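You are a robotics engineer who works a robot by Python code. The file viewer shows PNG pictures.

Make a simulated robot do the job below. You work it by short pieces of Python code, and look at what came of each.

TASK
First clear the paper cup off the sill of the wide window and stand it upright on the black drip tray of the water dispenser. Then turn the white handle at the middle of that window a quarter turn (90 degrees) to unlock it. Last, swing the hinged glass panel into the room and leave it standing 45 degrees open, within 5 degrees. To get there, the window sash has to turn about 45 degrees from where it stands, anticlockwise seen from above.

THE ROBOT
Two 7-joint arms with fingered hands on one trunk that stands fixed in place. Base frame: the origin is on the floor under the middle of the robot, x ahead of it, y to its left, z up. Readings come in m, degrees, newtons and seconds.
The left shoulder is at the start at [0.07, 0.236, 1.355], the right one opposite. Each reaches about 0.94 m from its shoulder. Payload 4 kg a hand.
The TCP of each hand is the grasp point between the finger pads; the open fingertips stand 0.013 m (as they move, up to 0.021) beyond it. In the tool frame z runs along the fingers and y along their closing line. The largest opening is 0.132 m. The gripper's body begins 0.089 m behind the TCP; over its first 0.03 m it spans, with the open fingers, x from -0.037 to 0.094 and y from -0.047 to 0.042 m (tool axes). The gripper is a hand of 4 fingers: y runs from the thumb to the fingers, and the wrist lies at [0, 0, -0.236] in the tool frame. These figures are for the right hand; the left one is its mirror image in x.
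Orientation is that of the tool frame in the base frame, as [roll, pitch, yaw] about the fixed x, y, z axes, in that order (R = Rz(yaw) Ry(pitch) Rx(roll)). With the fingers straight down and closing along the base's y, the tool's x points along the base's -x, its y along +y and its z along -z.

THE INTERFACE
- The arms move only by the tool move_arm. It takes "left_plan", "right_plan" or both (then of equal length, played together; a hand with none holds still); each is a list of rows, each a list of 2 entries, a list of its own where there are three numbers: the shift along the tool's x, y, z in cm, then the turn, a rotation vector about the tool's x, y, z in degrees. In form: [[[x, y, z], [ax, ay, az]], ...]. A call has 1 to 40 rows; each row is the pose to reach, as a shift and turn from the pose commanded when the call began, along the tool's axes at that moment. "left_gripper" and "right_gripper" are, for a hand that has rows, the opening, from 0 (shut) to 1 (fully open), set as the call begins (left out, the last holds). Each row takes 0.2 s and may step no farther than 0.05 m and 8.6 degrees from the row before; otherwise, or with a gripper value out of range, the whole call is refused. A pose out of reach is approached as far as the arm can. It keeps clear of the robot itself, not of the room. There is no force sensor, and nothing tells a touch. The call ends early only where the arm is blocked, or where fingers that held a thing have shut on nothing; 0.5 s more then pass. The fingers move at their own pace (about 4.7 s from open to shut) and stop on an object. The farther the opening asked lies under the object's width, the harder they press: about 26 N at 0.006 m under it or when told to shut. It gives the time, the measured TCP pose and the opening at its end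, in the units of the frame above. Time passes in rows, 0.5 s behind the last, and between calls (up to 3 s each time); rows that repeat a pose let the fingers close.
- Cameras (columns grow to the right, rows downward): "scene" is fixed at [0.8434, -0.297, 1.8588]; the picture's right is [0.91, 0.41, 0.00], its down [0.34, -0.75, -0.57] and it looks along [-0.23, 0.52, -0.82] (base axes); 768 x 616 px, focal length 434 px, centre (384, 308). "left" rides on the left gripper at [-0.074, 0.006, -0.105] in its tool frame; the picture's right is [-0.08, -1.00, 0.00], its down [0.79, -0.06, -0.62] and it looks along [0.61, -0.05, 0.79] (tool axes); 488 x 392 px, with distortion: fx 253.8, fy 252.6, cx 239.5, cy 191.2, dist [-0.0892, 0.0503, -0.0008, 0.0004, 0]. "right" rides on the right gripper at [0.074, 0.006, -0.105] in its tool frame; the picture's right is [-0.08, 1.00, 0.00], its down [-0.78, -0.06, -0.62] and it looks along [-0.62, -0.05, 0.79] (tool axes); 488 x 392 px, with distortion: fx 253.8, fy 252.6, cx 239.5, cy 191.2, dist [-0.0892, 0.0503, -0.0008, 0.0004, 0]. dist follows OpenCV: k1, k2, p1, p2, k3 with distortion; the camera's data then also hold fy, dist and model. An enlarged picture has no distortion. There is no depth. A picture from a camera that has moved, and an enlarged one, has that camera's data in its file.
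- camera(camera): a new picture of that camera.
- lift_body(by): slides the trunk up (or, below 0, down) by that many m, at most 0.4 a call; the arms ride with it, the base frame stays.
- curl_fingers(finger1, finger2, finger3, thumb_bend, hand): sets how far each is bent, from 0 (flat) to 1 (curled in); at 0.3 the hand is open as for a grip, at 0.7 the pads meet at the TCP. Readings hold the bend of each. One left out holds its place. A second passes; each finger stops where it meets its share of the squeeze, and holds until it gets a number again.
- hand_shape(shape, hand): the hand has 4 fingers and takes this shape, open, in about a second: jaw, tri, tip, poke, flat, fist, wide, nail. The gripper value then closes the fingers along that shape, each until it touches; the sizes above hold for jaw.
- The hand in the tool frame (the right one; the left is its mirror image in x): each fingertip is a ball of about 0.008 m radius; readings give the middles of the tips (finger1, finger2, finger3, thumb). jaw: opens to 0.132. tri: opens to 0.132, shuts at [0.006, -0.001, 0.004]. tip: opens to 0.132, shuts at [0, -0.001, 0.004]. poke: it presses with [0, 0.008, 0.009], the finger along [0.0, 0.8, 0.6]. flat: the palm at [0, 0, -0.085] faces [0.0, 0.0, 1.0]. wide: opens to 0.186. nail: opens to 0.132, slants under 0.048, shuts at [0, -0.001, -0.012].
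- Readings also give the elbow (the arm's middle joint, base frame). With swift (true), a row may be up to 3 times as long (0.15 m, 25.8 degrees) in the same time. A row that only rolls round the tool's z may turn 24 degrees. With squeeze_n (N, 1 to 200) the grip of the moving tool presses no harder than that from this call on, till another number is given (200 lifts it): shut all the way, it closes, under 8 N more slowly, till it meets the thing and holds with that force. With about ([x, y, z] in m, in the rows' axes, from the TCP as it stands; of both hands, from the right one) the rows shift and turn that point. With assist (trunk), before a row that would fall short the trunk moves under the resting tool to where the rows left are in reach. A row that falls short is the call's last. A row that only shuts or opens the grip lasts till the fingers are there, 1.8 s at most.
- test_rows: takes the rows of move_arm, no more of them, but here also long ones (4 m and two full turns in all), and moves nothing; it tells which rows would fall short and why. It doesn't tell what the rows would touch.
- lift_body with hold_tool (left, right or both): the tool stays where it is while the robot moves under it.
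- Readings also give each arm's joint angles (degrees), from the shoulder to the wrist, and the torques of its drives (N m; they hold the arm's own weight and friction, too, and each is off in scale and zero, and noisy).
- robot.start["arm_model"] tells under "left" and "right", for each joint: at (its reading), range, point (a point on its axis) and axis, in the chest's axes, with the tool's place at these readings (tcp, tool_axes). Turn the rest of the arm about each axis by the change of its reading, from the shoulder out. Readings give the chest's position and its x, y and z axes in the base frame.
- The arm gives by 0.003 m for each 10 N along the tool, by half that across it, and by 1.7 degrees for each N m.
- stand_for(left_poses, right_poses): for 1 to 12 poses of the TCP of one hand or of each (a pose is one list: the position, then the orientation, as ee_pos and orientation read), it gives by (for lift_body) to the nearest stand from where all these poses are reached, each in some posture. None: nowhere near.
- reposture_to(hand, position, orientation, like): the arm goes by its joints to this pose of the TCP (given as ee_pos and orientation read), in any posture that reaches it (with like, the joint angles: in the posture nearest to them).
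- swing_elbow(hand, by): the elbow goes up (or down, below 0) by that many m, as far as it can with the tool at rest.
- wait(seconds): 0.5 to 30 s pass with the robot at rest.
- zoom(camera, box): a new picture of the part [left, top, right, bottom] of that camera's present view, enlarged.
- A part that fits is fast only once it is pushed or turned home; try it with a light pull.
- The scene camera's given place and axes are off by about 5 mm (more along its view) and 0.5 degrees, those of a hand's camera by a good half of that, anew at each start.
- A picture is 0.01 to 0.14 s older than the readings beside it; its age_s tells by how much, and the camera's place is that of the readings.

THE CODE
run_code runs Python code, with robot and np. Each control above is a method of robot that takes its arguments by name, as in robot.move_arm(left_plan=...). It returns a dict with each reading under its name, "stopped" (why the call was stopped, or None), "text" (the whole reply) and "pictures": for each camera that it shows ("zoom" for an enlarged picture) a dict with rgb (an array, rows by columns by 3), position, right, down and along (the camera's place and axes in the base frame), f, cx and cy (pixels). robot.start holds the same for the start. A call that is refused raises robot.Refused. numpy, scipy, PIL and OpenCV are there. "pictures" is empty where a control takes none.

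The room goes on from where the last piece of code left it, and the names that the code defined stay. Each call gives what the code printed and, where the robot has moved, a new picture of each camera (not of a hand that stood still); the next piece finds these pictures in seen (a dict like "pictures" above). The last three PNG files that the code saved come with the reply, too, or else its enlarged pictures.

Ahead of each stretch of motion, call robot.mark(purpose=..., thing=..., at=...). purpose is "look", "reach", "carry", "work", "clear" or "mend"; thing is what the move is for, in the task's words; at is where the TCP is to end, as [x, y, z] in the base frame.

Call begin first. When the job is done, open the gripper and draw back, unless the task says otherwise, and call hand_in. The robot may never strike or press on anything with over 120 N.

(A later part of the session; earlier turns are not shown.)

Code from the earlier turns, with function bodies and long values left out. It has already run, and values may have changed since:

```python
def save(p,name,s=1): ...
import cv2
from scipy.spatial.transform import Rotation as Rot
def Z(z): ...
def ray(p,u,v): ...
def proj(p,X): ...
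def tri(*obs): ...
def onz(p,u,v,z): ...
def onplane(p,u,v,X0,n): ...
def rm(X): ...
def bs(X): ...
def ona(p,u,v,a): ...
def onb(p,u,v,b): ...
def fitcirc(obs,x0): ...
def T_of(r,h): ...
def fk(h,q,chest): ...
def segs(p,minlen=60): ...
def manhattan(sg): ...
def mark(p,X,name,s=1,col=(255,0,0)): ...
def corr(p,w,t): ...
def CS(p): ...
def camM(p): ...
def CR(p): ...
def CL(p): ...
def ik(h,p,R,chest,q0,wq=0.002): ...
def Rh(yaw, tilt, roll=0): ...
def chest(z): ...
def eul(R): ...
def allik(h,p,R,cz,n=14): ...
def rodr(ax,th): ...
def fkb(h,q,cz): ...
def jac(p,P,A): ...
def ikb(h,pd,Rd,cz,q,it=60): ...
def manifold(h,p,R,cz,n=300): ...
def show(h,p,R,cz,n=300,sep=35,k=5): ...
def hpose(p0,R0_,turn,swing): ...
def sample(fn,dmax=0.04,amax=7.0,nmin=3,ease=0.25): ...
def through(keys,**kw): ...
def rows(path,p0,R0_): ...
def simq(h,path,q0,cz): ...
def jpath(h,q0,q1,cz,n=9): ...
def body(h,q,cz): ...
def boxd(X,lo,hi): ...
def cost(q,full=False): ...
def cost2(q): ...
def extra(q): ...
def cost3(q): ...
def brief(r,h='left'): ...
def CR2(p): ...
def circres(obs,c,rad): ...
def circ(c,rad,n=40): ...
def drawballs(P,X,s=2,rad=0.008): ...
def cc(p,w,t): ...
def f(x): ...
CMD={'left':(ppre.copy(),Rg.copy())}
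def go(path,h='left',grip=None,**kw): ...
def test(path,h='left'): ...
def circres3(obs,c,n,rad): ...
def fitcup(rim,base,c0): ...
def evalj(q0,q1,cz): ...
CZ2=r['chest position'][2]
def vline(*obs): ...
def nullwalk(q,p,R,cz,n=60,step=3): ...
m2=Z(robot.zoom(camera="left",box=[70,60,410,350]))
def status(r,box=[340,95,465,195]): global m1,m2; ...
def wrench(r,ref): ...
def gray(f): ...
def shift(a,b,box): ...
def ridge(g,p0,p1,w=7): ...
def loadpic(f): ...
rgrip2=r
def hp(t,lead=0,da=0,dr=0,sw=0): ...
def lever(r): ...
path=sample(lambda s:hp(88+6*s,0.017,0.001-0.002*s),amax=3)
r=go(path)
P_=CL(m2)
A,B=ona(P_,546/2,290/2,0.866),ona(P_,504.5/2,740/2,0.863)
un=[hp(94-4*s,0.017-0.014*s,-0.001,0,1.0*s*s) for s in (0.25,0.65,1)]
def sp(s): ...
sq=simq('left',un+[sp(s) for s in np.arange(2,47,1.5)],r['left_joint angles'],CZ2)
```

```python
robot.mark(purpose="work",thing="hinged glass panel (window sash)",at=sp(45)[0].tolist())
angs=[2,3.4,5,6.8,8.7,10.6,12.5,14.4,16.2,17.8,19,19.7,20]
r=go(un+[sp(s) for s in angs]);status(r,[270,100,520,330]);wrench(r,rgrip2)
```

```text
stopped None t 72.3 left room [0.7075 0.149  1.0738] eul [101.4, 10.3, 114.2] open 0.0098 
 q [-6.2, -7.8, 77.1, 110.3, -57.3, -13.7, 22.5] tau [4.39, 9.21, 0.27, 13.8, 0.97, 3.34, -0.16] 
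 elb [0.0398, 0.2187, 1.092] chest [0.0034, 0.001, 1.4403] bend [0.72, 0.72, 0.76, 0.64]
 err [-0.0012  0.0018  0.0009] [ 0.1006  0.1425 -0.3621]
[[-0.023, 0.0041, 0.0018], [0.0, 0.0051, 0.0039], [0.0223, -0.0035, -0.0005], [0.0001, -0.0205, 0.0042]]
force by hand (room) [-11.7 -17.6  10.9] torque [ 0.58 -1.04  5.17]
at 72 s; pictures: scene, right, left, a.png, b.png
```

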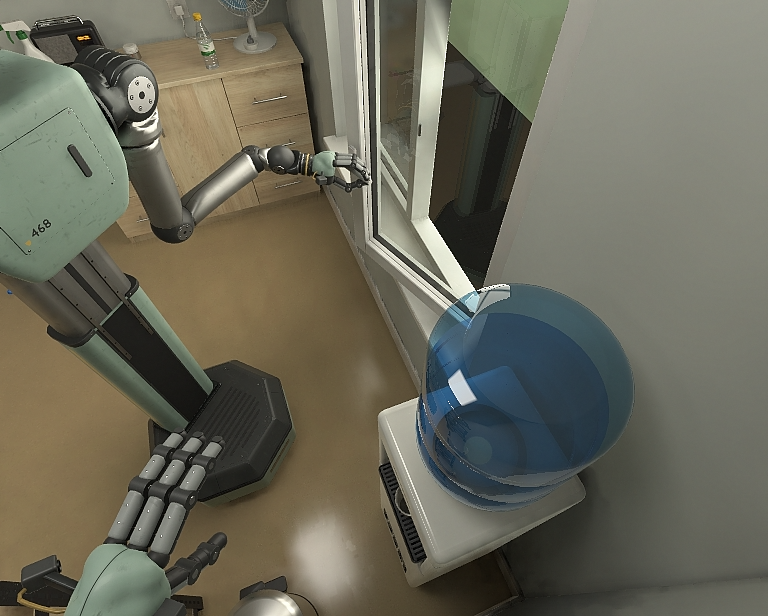

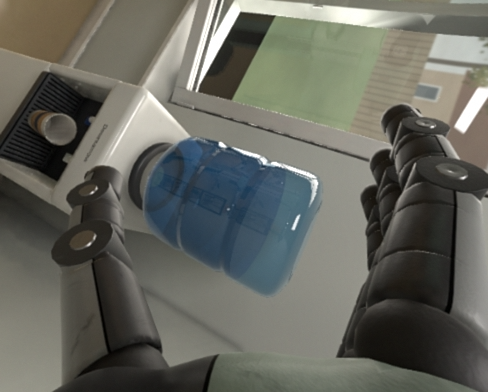

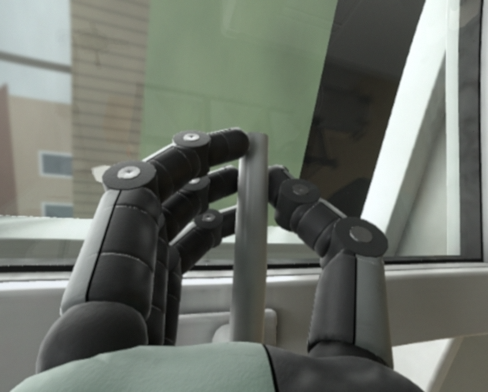

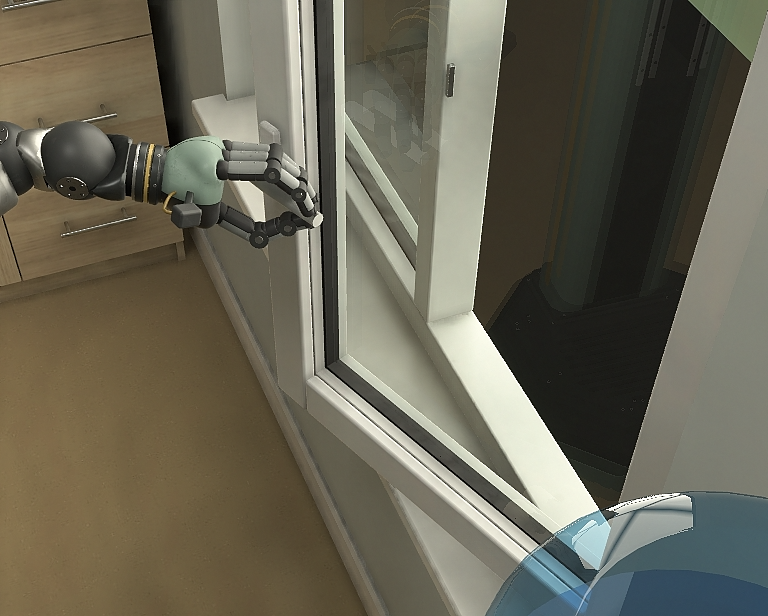

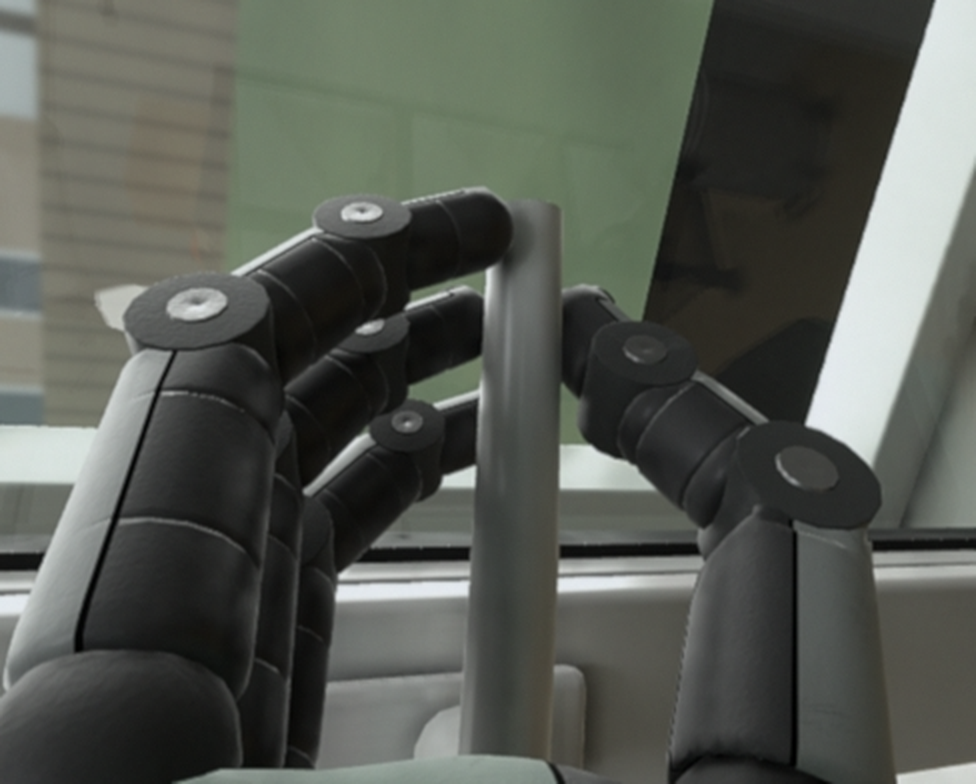

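```python
rest=[sp(s) for s in np.linspace(20,45,26)]
pe,Re=sp(45)
back=through([(pe,Re),(pe+[0.03,-0.06,0],Rot.from_euler('z',-12,degrees=True).as_matrix()@Re),(pe+[0.10,-0.15,0],Rot.from_euler('z',-35,degrees=True).as_matrix()@Re)],dmax=0.015)
for q in nullwalk(np.array(r['left_joint angles']),*sp(20),CZ2,80)[::8]:
    sq=simq('left',rest+back,q,CZ2);Qs=np.array([s[0] for s in sq])
    print(q.round(),'elb',fkb('left',q[None],CZ2)[2][0,3].round(3),'| end',sq[25][0].round(),'back',sq[-1][0].round(),'maxerr %.4f'%max(s[1] for s in sq),'minJ2 %.0f maxJ5 %.0f minJ1 %.0f'%(Qs[:,1].min(),Qs[:,4].max(),Qs[:,0].min()))
test(rest[1:])
```

```text
[ -6.  -8.  77. 110. -57. -14.  22.] elb [0.042 0.22  1.092] | end [-41. -23.   1. 131.  32.   0.  -2.] back [-39.  -8.  -7. 128.  14.  -9.  -1.] maxerr 0.0165 minJ2 -23 maxJ5 32 minJ1 -44
[-18.  -4.  64. 112. -43.  -9.  28.] elb [-0.022  0.243  1.104] | end [-41. -23.   1. 131.  32.   0.  -2.] back [-39.  -8.  -7. 128.  14.  -9.  -1.] maxerr 0.0024 minJ2 -23 maxJ5 32 minJ1 -44
[-29.   3.  53. 113. -29.  -5.  35.] elb [-0.078  0.281  1.128] | end [-41. -23.   1. 131.  32.   0.  -2.] back [-39.  -8.  -7. 128.  14.  -9.  -1.] maxerr 0.0002 minJ2 -23 maxJ5 32 minJ1 -44
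[-39.  12.  42. 113. -13.  -3.  42.] elb [-0.12   0.33   1.163] | end [-41. -23.   1. 131.  32.   0.  -2.] back [-39.  -8.  -7. 128.  14.  -9.  -1.] maxerr 0.0000 minJ2 -23 maxJ5 32 minJ1 -44
[-47.  23.  33. 113.   2.  -2.  50.] elb [-0.141  0.386  1.207] | end [-41. -21.  -1. 131.  35.  -0.  -2.] back [-38.  -6.  -9. 128.  17.  -9.   0.] maxerr 0.0000 minJ2 -21 maxJ5 35 minJ1 -48
[-55.  34.  25. 113.  18.  -3.  58.] elb [-0.139  0.444  1.255] | end [-40.  -7. -11. 130.  52.  -3.   2.] back [-35.   7. -19. 128.  32. -10.   5.] maxerr 0.0000 minJ2 -7 maxJ5 52 minJ1 -55
[-61.  47.  17. 112.  34.  -6.  65.] elb [-0.114  0.498  1.302] | end [-37.   5. -19. 129.  66.  -5.   4.] back [-31.  18. -28. 127.  45. -13.   8.] maxerr 0.0000 minJ2 5 maxJ5 66 minJ1 -61
[-66.  60.   9. 111.  49. -11.  72.] elb [-0.069  0.541  1.342] | end [-33.  13. -26. 129.  76.  -8.   6.] back [-26.  25. -36. 127.  54. -14.  11.] maxerr 0.0021 minJ2 13 maxJ5 76 minJ1 -66
[-66.  66.   6. 110.  56. -13.  75.] elb [-0.038  0.557  1.355] | end [-33.  14. -27. 128.  78.  -8.   6.] back [-25.  26. -37. 127.  56. -15.  11.] maxerr 0.0124 minJ2 14 maxJ5 78 minJ1 -66
[-66.  71.   2. 110.  61. -16.  77.] elb [-0.015  0.567  1.366] | end [-32.  15. -28. 128.  79.  -9.   6.] back [-24.  27. -38. 127.  57. -15.  11.] maxerr 0.0242 minJ2 15 maxJ5 79 minJ1 -66
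[-64.  84. -15. 108.  74. -22.  82.] elb [0.045 0.582 1.391] | end [-30.  19. -32. 128.  84. -10.   7.] back [-22.  29. -42. 126.  61. -16.  12.] maxerr 0.0000 minJ2 19 maxJ5 84 minJ1 -64
25 every row is in reach
left fingertips at the last pose, as now bent (base frame): [[0.384, 0.38, 1.08], [0.369, 0.397, 1.077], [0.348, 0.406, 1.065], [0.369, 0.391, 1.053]]
at 72 s; pictures: scene
```

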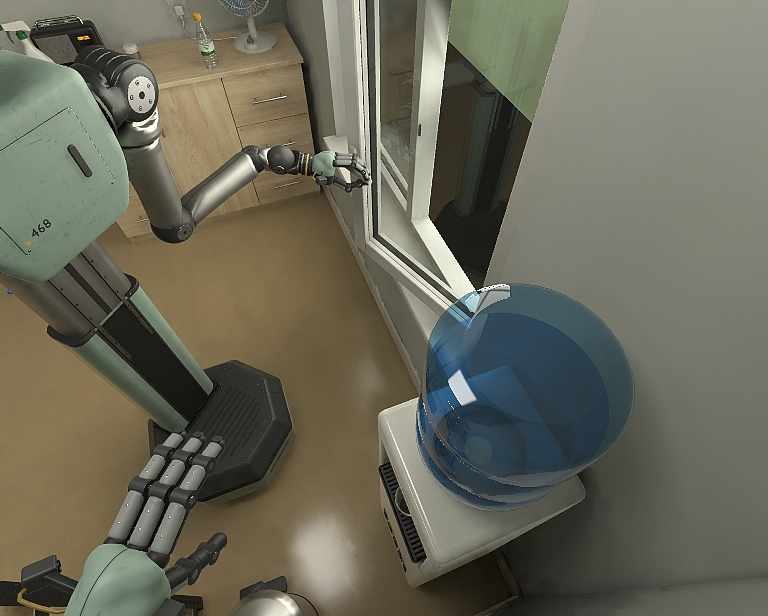

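```python
r=robot.swing_elbow(hand="left",by=0.14);brief(r);print(r['text'][:200]);print(rm(T_of(r,'left')[0]-CMD['left'][0]))
path=sample(lambda s:sp(20+25*s),dmax=0.016,ease=0.3)
test(path)
status(r,[270,100,520,330])
```

```text
stopped None t 74.4 left room [0.7056 0.1486 1.0726] eul [101.2, 10.3, 114.0] open 0.0099 
 q [-51.6, 28.3, 29.4, 113.5, 10.2, -2.6, 54.4] tau [-0.31, 9.12, 9.91, 10.72, 3.03, 2.35, -0.23] 
 elb [-0.1481, 0.4144, 1.2333] chest [0.0033, 0.002, 1.4396] bend [0.72, 0.72, 0.76, 0.64]
time: 74.4
left_ee_pos: [0.3938, 0.604, 1.0726]
left_orientation: [101.2, 10.3, 114.0]
left_opening: 0.0099
left_shape: jaw
left_bend: [0.72, 0.72, 0.76, 0.64]
left_fingertips: [[-0.023, 0.0041, 0.001
[-0.0031  0.0014 -0.0003]
20 every row is in reach
left fingertips at the last pose, as now bent (base frame): [[0.384, 0.38, 1.08], [0.369, 0.397, 1.077], [0.348, 0.406, 1.065], [0.369, 0.391, 1.053]]
[[-0.023, 0.0041, 0.0018], [0.0, 0.0051, 0.0039], [0.0223, -0.0035, -0.0005], [0.0001, -0.0205, 0.0042]]
at 74 s; pictures: scene, a.png, b.png
```

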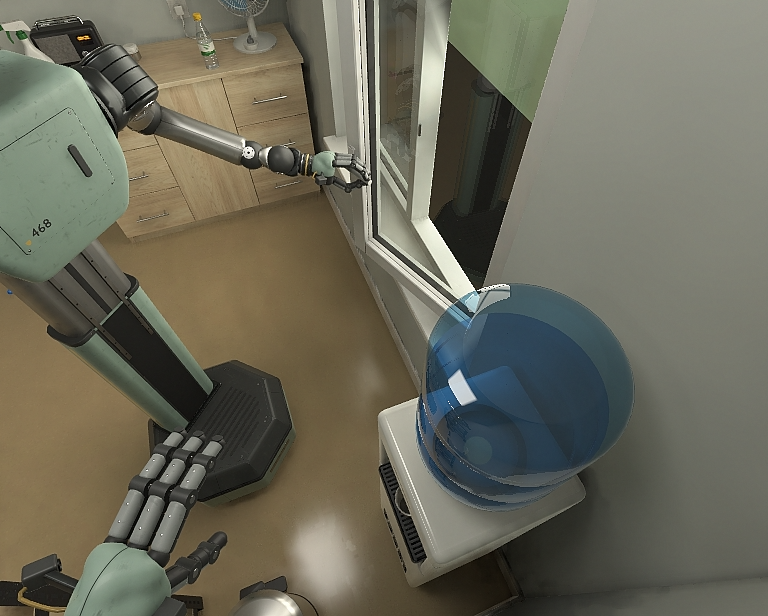

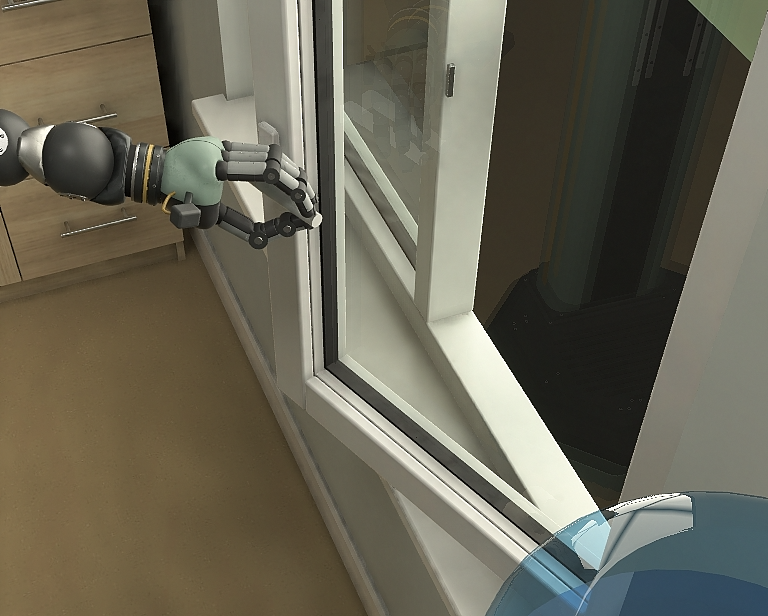

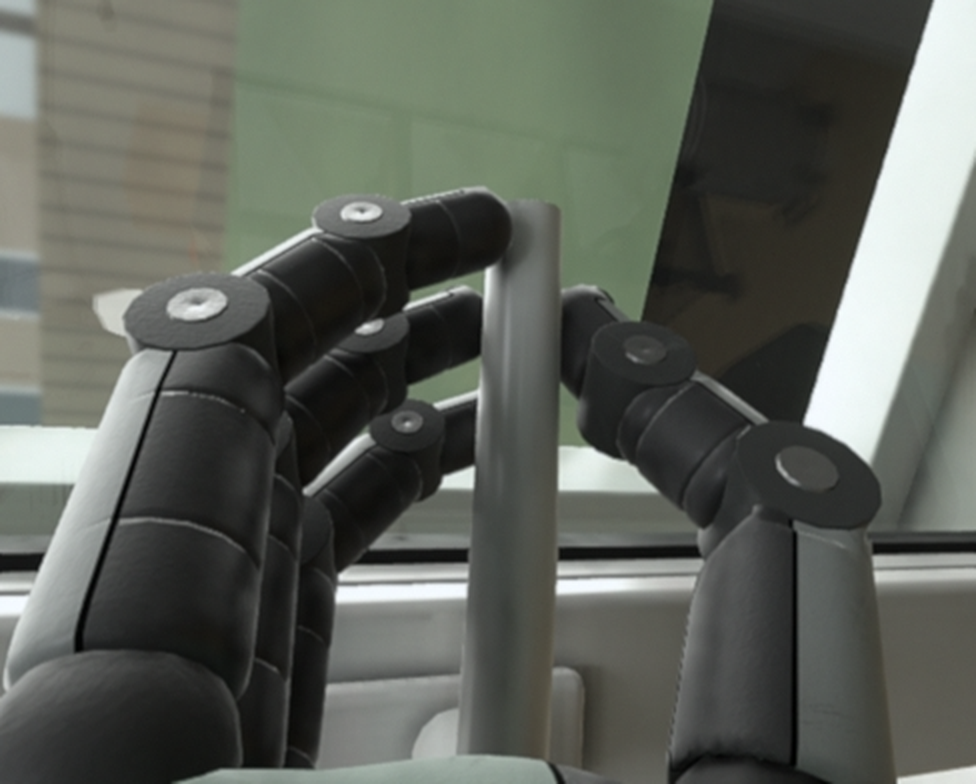

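```python
r=go(path);status(r,[220,130,500,400])
```

```text
stopped None t 78.7 left room [0.5352 0.0163 1.0739] eul [101.0, 10.0, 138.8] open 0.0098 
 q [-40.0, -6.5, -10.5, 129.9, 51.7, -2.2, 2.4] tau [-1.82, -1.8, 0.38, 10.12, 0.11, 1.58, -0.31] 
 elb [-0.1274, 0.1914, 1.1566] chest [0.0036, -0.0013, 1.4406] bend [0.72, 0.71, 0.76, 0.65]
 err [-0.0014 -0.0026  0.001 ] [-0.2295 -0.1847  0.0088]
[[-0.0229, 0.0043, 0.002], [-0.0001, 0.0055, 0.0042], [0.0223, -0.0035, -0.0005], [0.0001, -0.0186, 0.0042]]
at 79 s; pictures: scene, left, a.png, b.png
```

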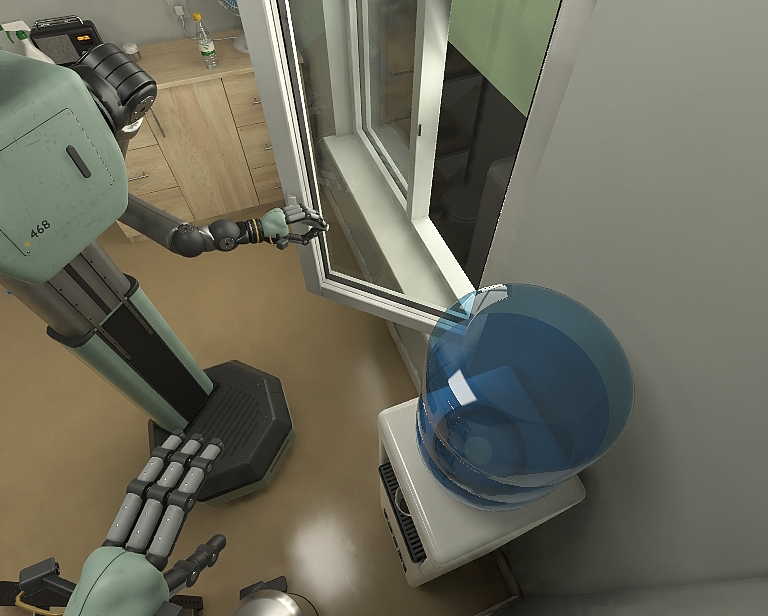

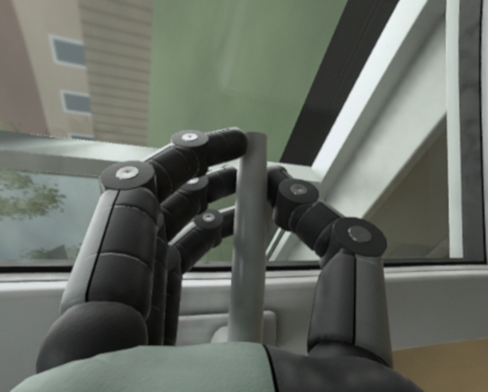

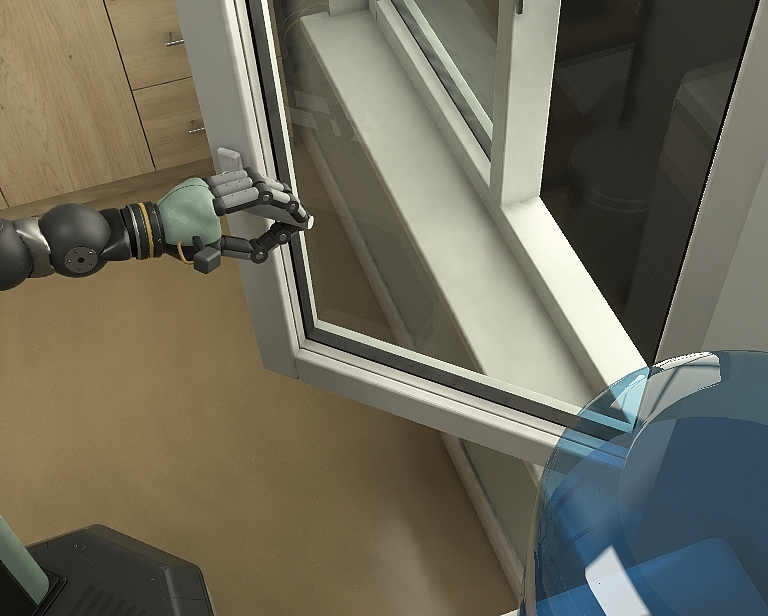

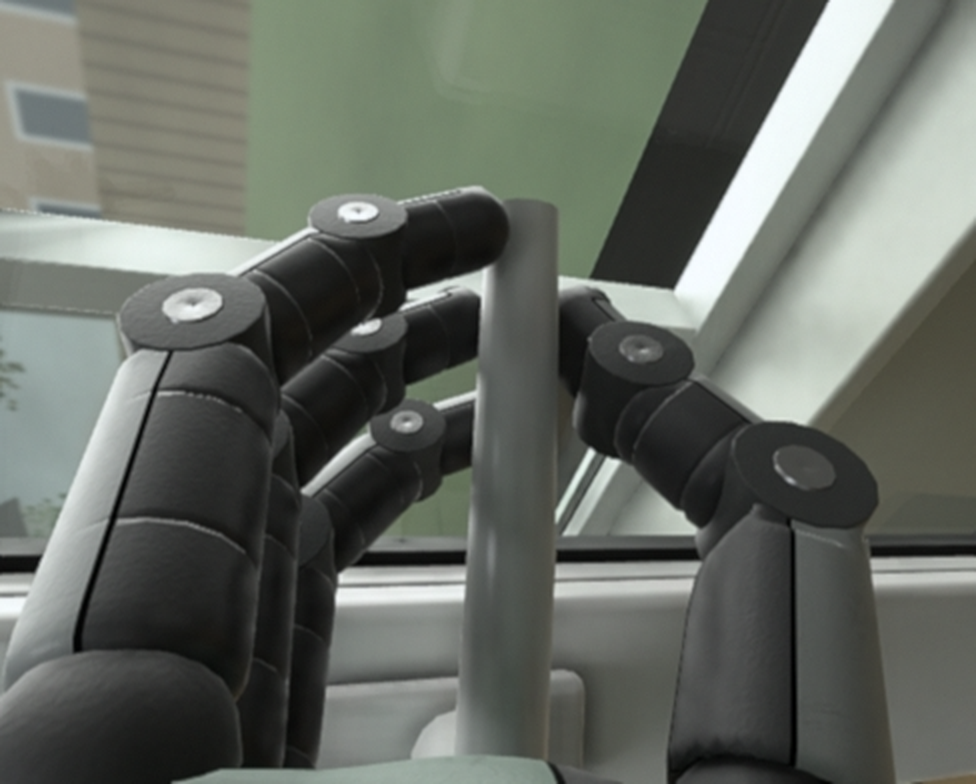

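```python
def sashangle():
    P_=CS(Z(robot.zoom(camera="scene",box=[295,205,480,353])));g=cv2.cvtColor(P_['rgb'],cv2.COLOR_RGB2GRAY);out=[]
    for x1,y1,x2,y2 in cv2.createLineSegmentDetector().detect(g)[0].reshape(-1,4):
        l=np.hypot(x2-x1,y2-y1)
        if l>180:
            d=rm(onz(P_,x2,y2,0.72)-onz(P_,x1,y1,0.72));out.append(round(float((np.degrees(np.arctan2(d[1],d[0])))%180-90),1))
    print(sorted(out));return P_
P_=sashangle();save(P_,'a.png')
pe,Re=CMD['left']
back=through([(pe,Re),(pe+[0.005,-0.05,0.006],Rot.from_euler('z',-6,degrees=True).as_matrix()@Re),(pe+[0.09,-0.17,0.015],Rot.from_euler('z',-32,degrees=True).as_matrix()@Re)],dmax=0.025,ease=0.35)
test(back)
for q,e,P in simq('left',back,r['left_joint angles'],CZ2)[::2]: print(q.round(),round(e,4),P[3],P[5])
```

```text
[-9.3, -9.1, -8.5, -8.4, -7.9, -0.1, -0.1, -0.1, -0.1, -0.1, -0.0, 45.7, 45.7, 45.7, 45.7, 45.7, 45.7, 45.7, 45.7]
13 every row is in reach
left fingertips at the last pose, as now bent (base frame): [[0.465, 0.203, 1.096], [0.461, 0.225, 1.093], [0.448, 0.243, 1.08], [0.457, 0.22, 1.069]]
[-40.  -7. -11. 130.  52.  -2.   2.] 0.0 [-0.1253  0.1905  1.1561] [0.207  0.2215 1.1187]
[-42.  -7. -14. 131.  51.  -1.   1.] 0.0 [-0.133   0.1883  1.162 ] [0.2004 0.2073 1.1213]
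[-43.  -6. -18. 132.  49.   0.  -1.] 0.0 [-0.14    0.1915  1.1668] [0.1958 0.1864 1.1256]
[-42.  -3. -21. 132.  45.  -1.  -3.] 0.0 [-0.1381  0.2068  1.1632] [0.2004 0.1743 1.1296]
[-40.  -1. -22. 131.  41.  -5.  -3.] 0.0 [-0.1265  0.2222  1.1534] [0.2133 0.1666 1.1324]
[-37.   1. -23. 130.  38.  -8.  -3.] 0.0 [-0.1132  0.2327  1.1442] [0.2268 0.1635 1.1333]
[-36.   2. -23. 130.  36.  -9.  -3.] 0.0 [-0.1078  0.2361  1.1409] [0.2321 0.1628 1.1334]
at 79 s; pictures: scene, a.png
```

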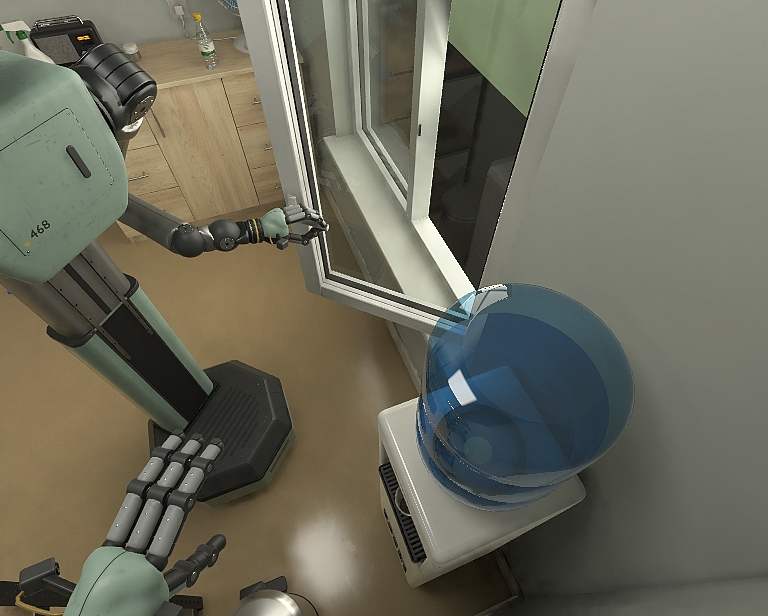

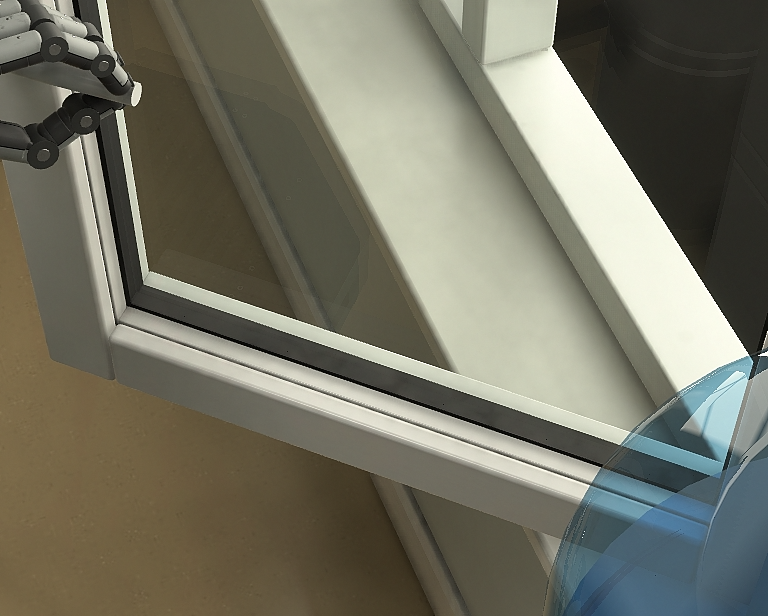

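```python
robot.mark(purpose="clear",thing="white handle of the window",at=back[-1][0].tolist())
r=go([CMD['left']],grip=0.45);status(r,[240,170,380,282])
p,R=T_of(r,'left');print(p+np.array(r['left_fingertips'])@R.T)
```

```text
stopped None t 81.2 left room [0.536  0.019  1.0717] eul [101.3, 9.8, 138.9] open 0.0595 
 q [-40.0, -6.4, -10.2, 129.9, 51.6, -2.7, 2.3] tau [-3.02, -1.07, -0.35, 8.72, -0.31, 1.03, -0.08] 
 elb [-0.1313, 0.1911, 1.1547] chest [0.0033, -0.0017, 1.4406] bend [0.52, 0.52, 0.52, 0.52]
 err [-0.0006  0.     -0.0012] [ 0.053  -0.049   0.1862]
[[-0.0229, 0.0376, 0.0047], [0.0002, 0.0372, 0.0052], [0.0229, 0.0378, 0.0047], [-0.0002, -0.0408, 0.0042]]
[[0.3859 0.3906 1.111 ]
 [0.369  0.4058 1.1066]
 [0.3519 0.4203 1.1034]
 [0.3684 0.3848 1.0315]]
at 81 s; pictures: scene, left, a.png, b.png
```

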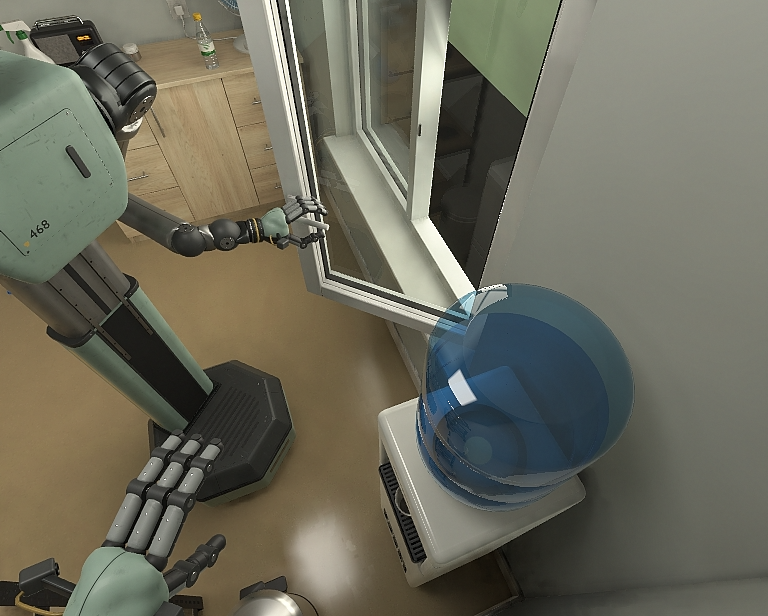

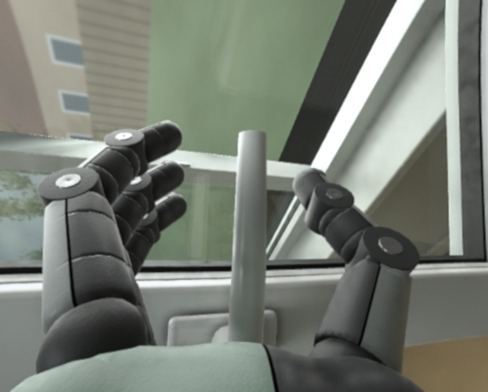

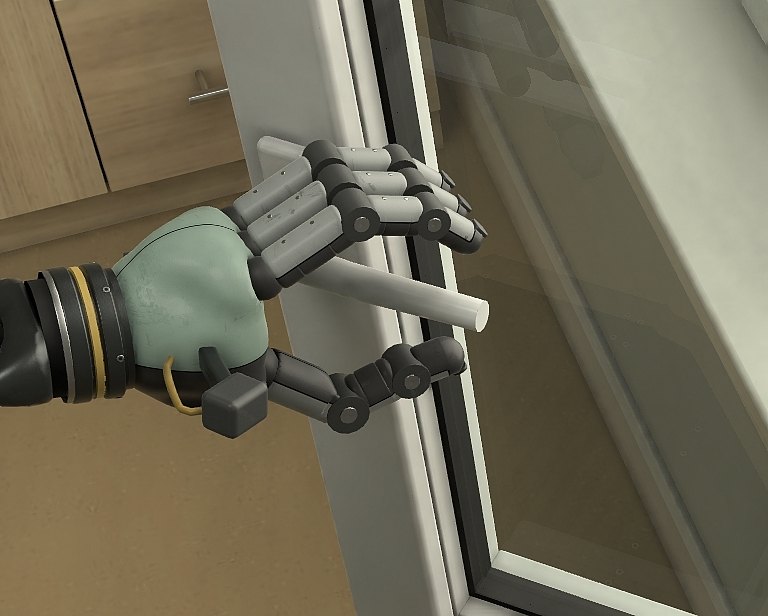

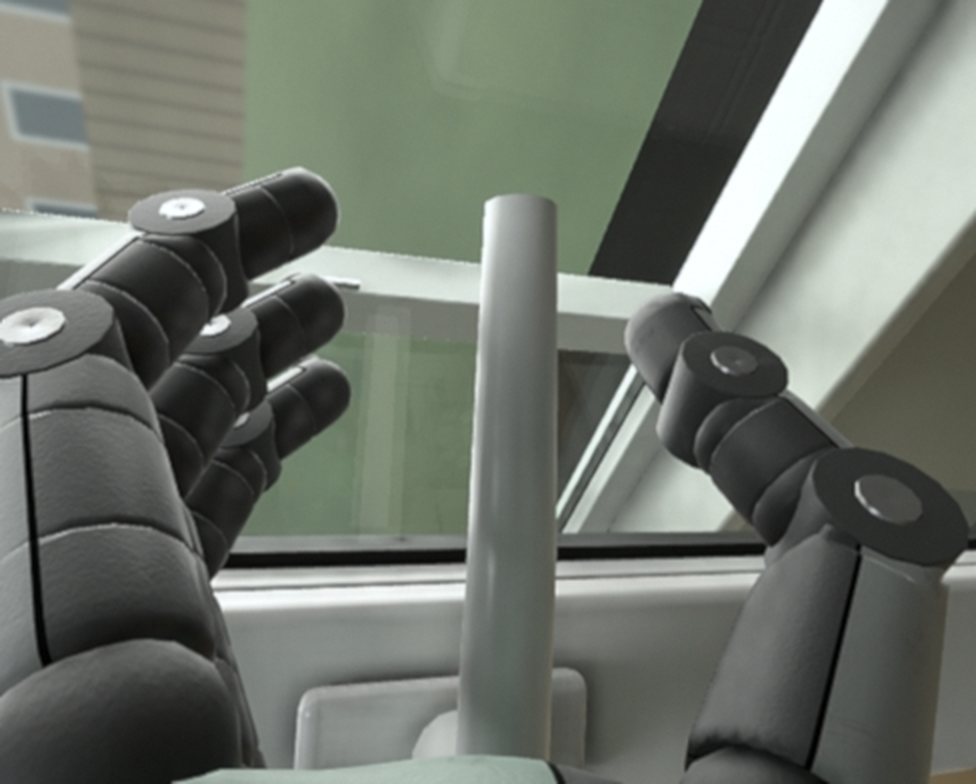

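```python
if test(back):
    r=go(back,grip=1.0)
P_=sashangle()
f1=Z(robot.zoom(camera="scene",box=[240,170,380,282]));save(f1,'a.png')
f2=Z(robot.zoom(camera="right",box=[0,65,140,180]));save((255*(f2['rgb']/255.)**0.6).astype(np.uint8),'b.png',2)
```

```text
13 every row is in reach
left fingertips at the last pose, as now bent (base frame): [[0.473, 0.211, 1.127], [0.466, 0.232, 1.123], [0.459, 0.254, 1.12], [0.454, 0.215, 1.048]]
stopped None t 84.3 left room [ 0.4774 -0.1652  1.087 ] eul [101.4, 9.8, 106.9] open 0.1323 
 q [-36.0, 2.4, -22.9, 129.7, 36.7, -8.5, -2.4] tau [-2.02, -1.57, -0.73, 9.54, -0.36, 1.07, -0.1] 
 elb [-0.1097, 0.2388, 1.1427] chest [0.0033, -0.0017, 1.4407] bend [0.3, 0.3, 0.3, 0.29]
 err [-0.0026 -0.0002 -0.0009] [ 0.153  -0.0488  0.1862]
[-0.1, -0.1, -0.1, -0.1, -0.1, -0.0, 45.7, 45.7, 45.7, 45.7, 45.7, 45.7, 45.7, 45.7, 45.8]
at 84 s; pictures: scene, left, a.png, b.png
```

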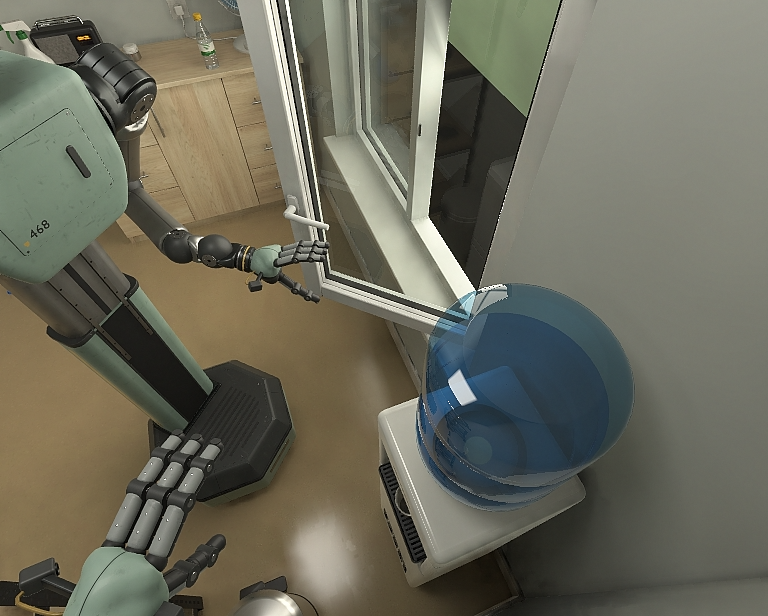

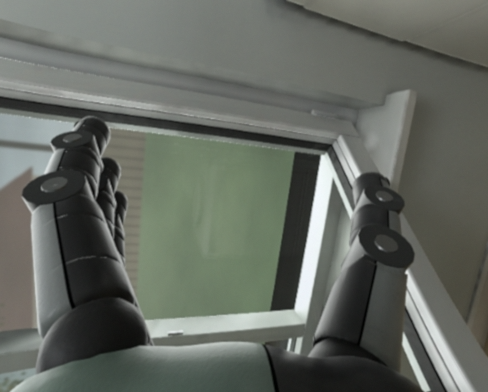

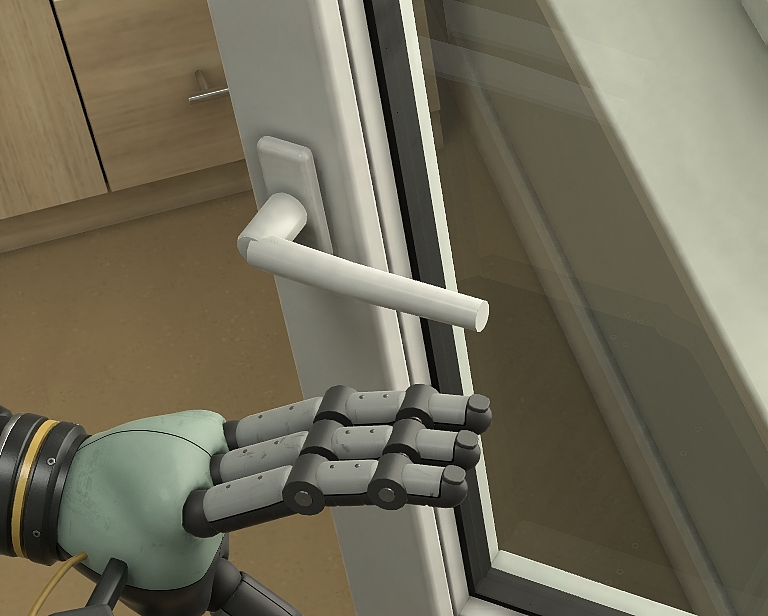

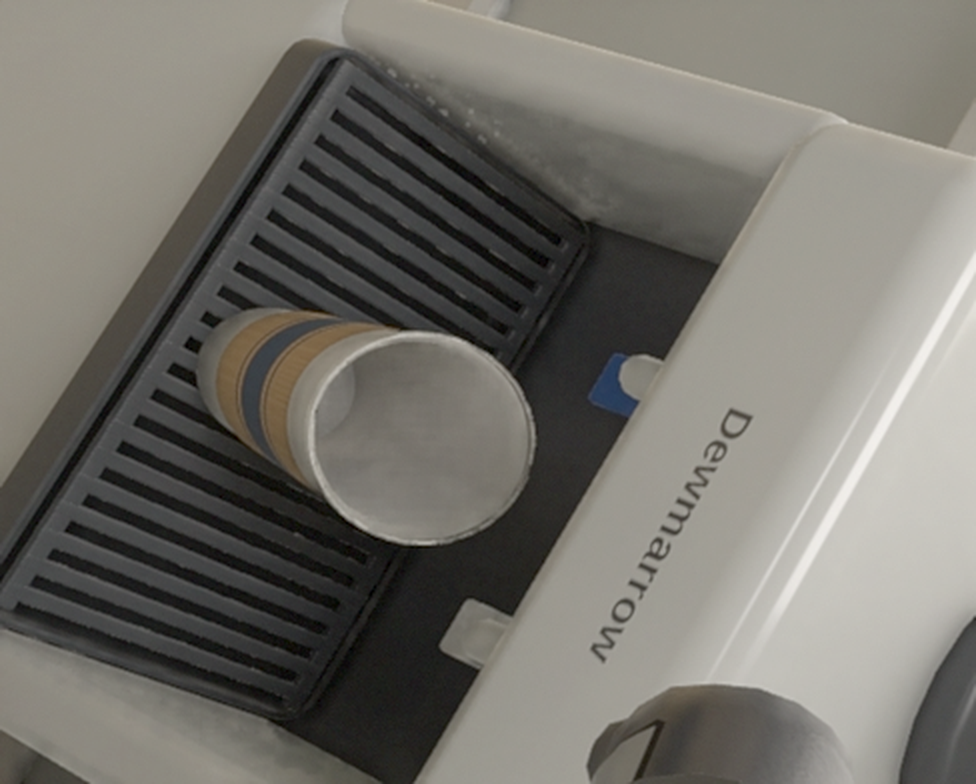

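Request:
hand_in()

```text
Handed in.
```

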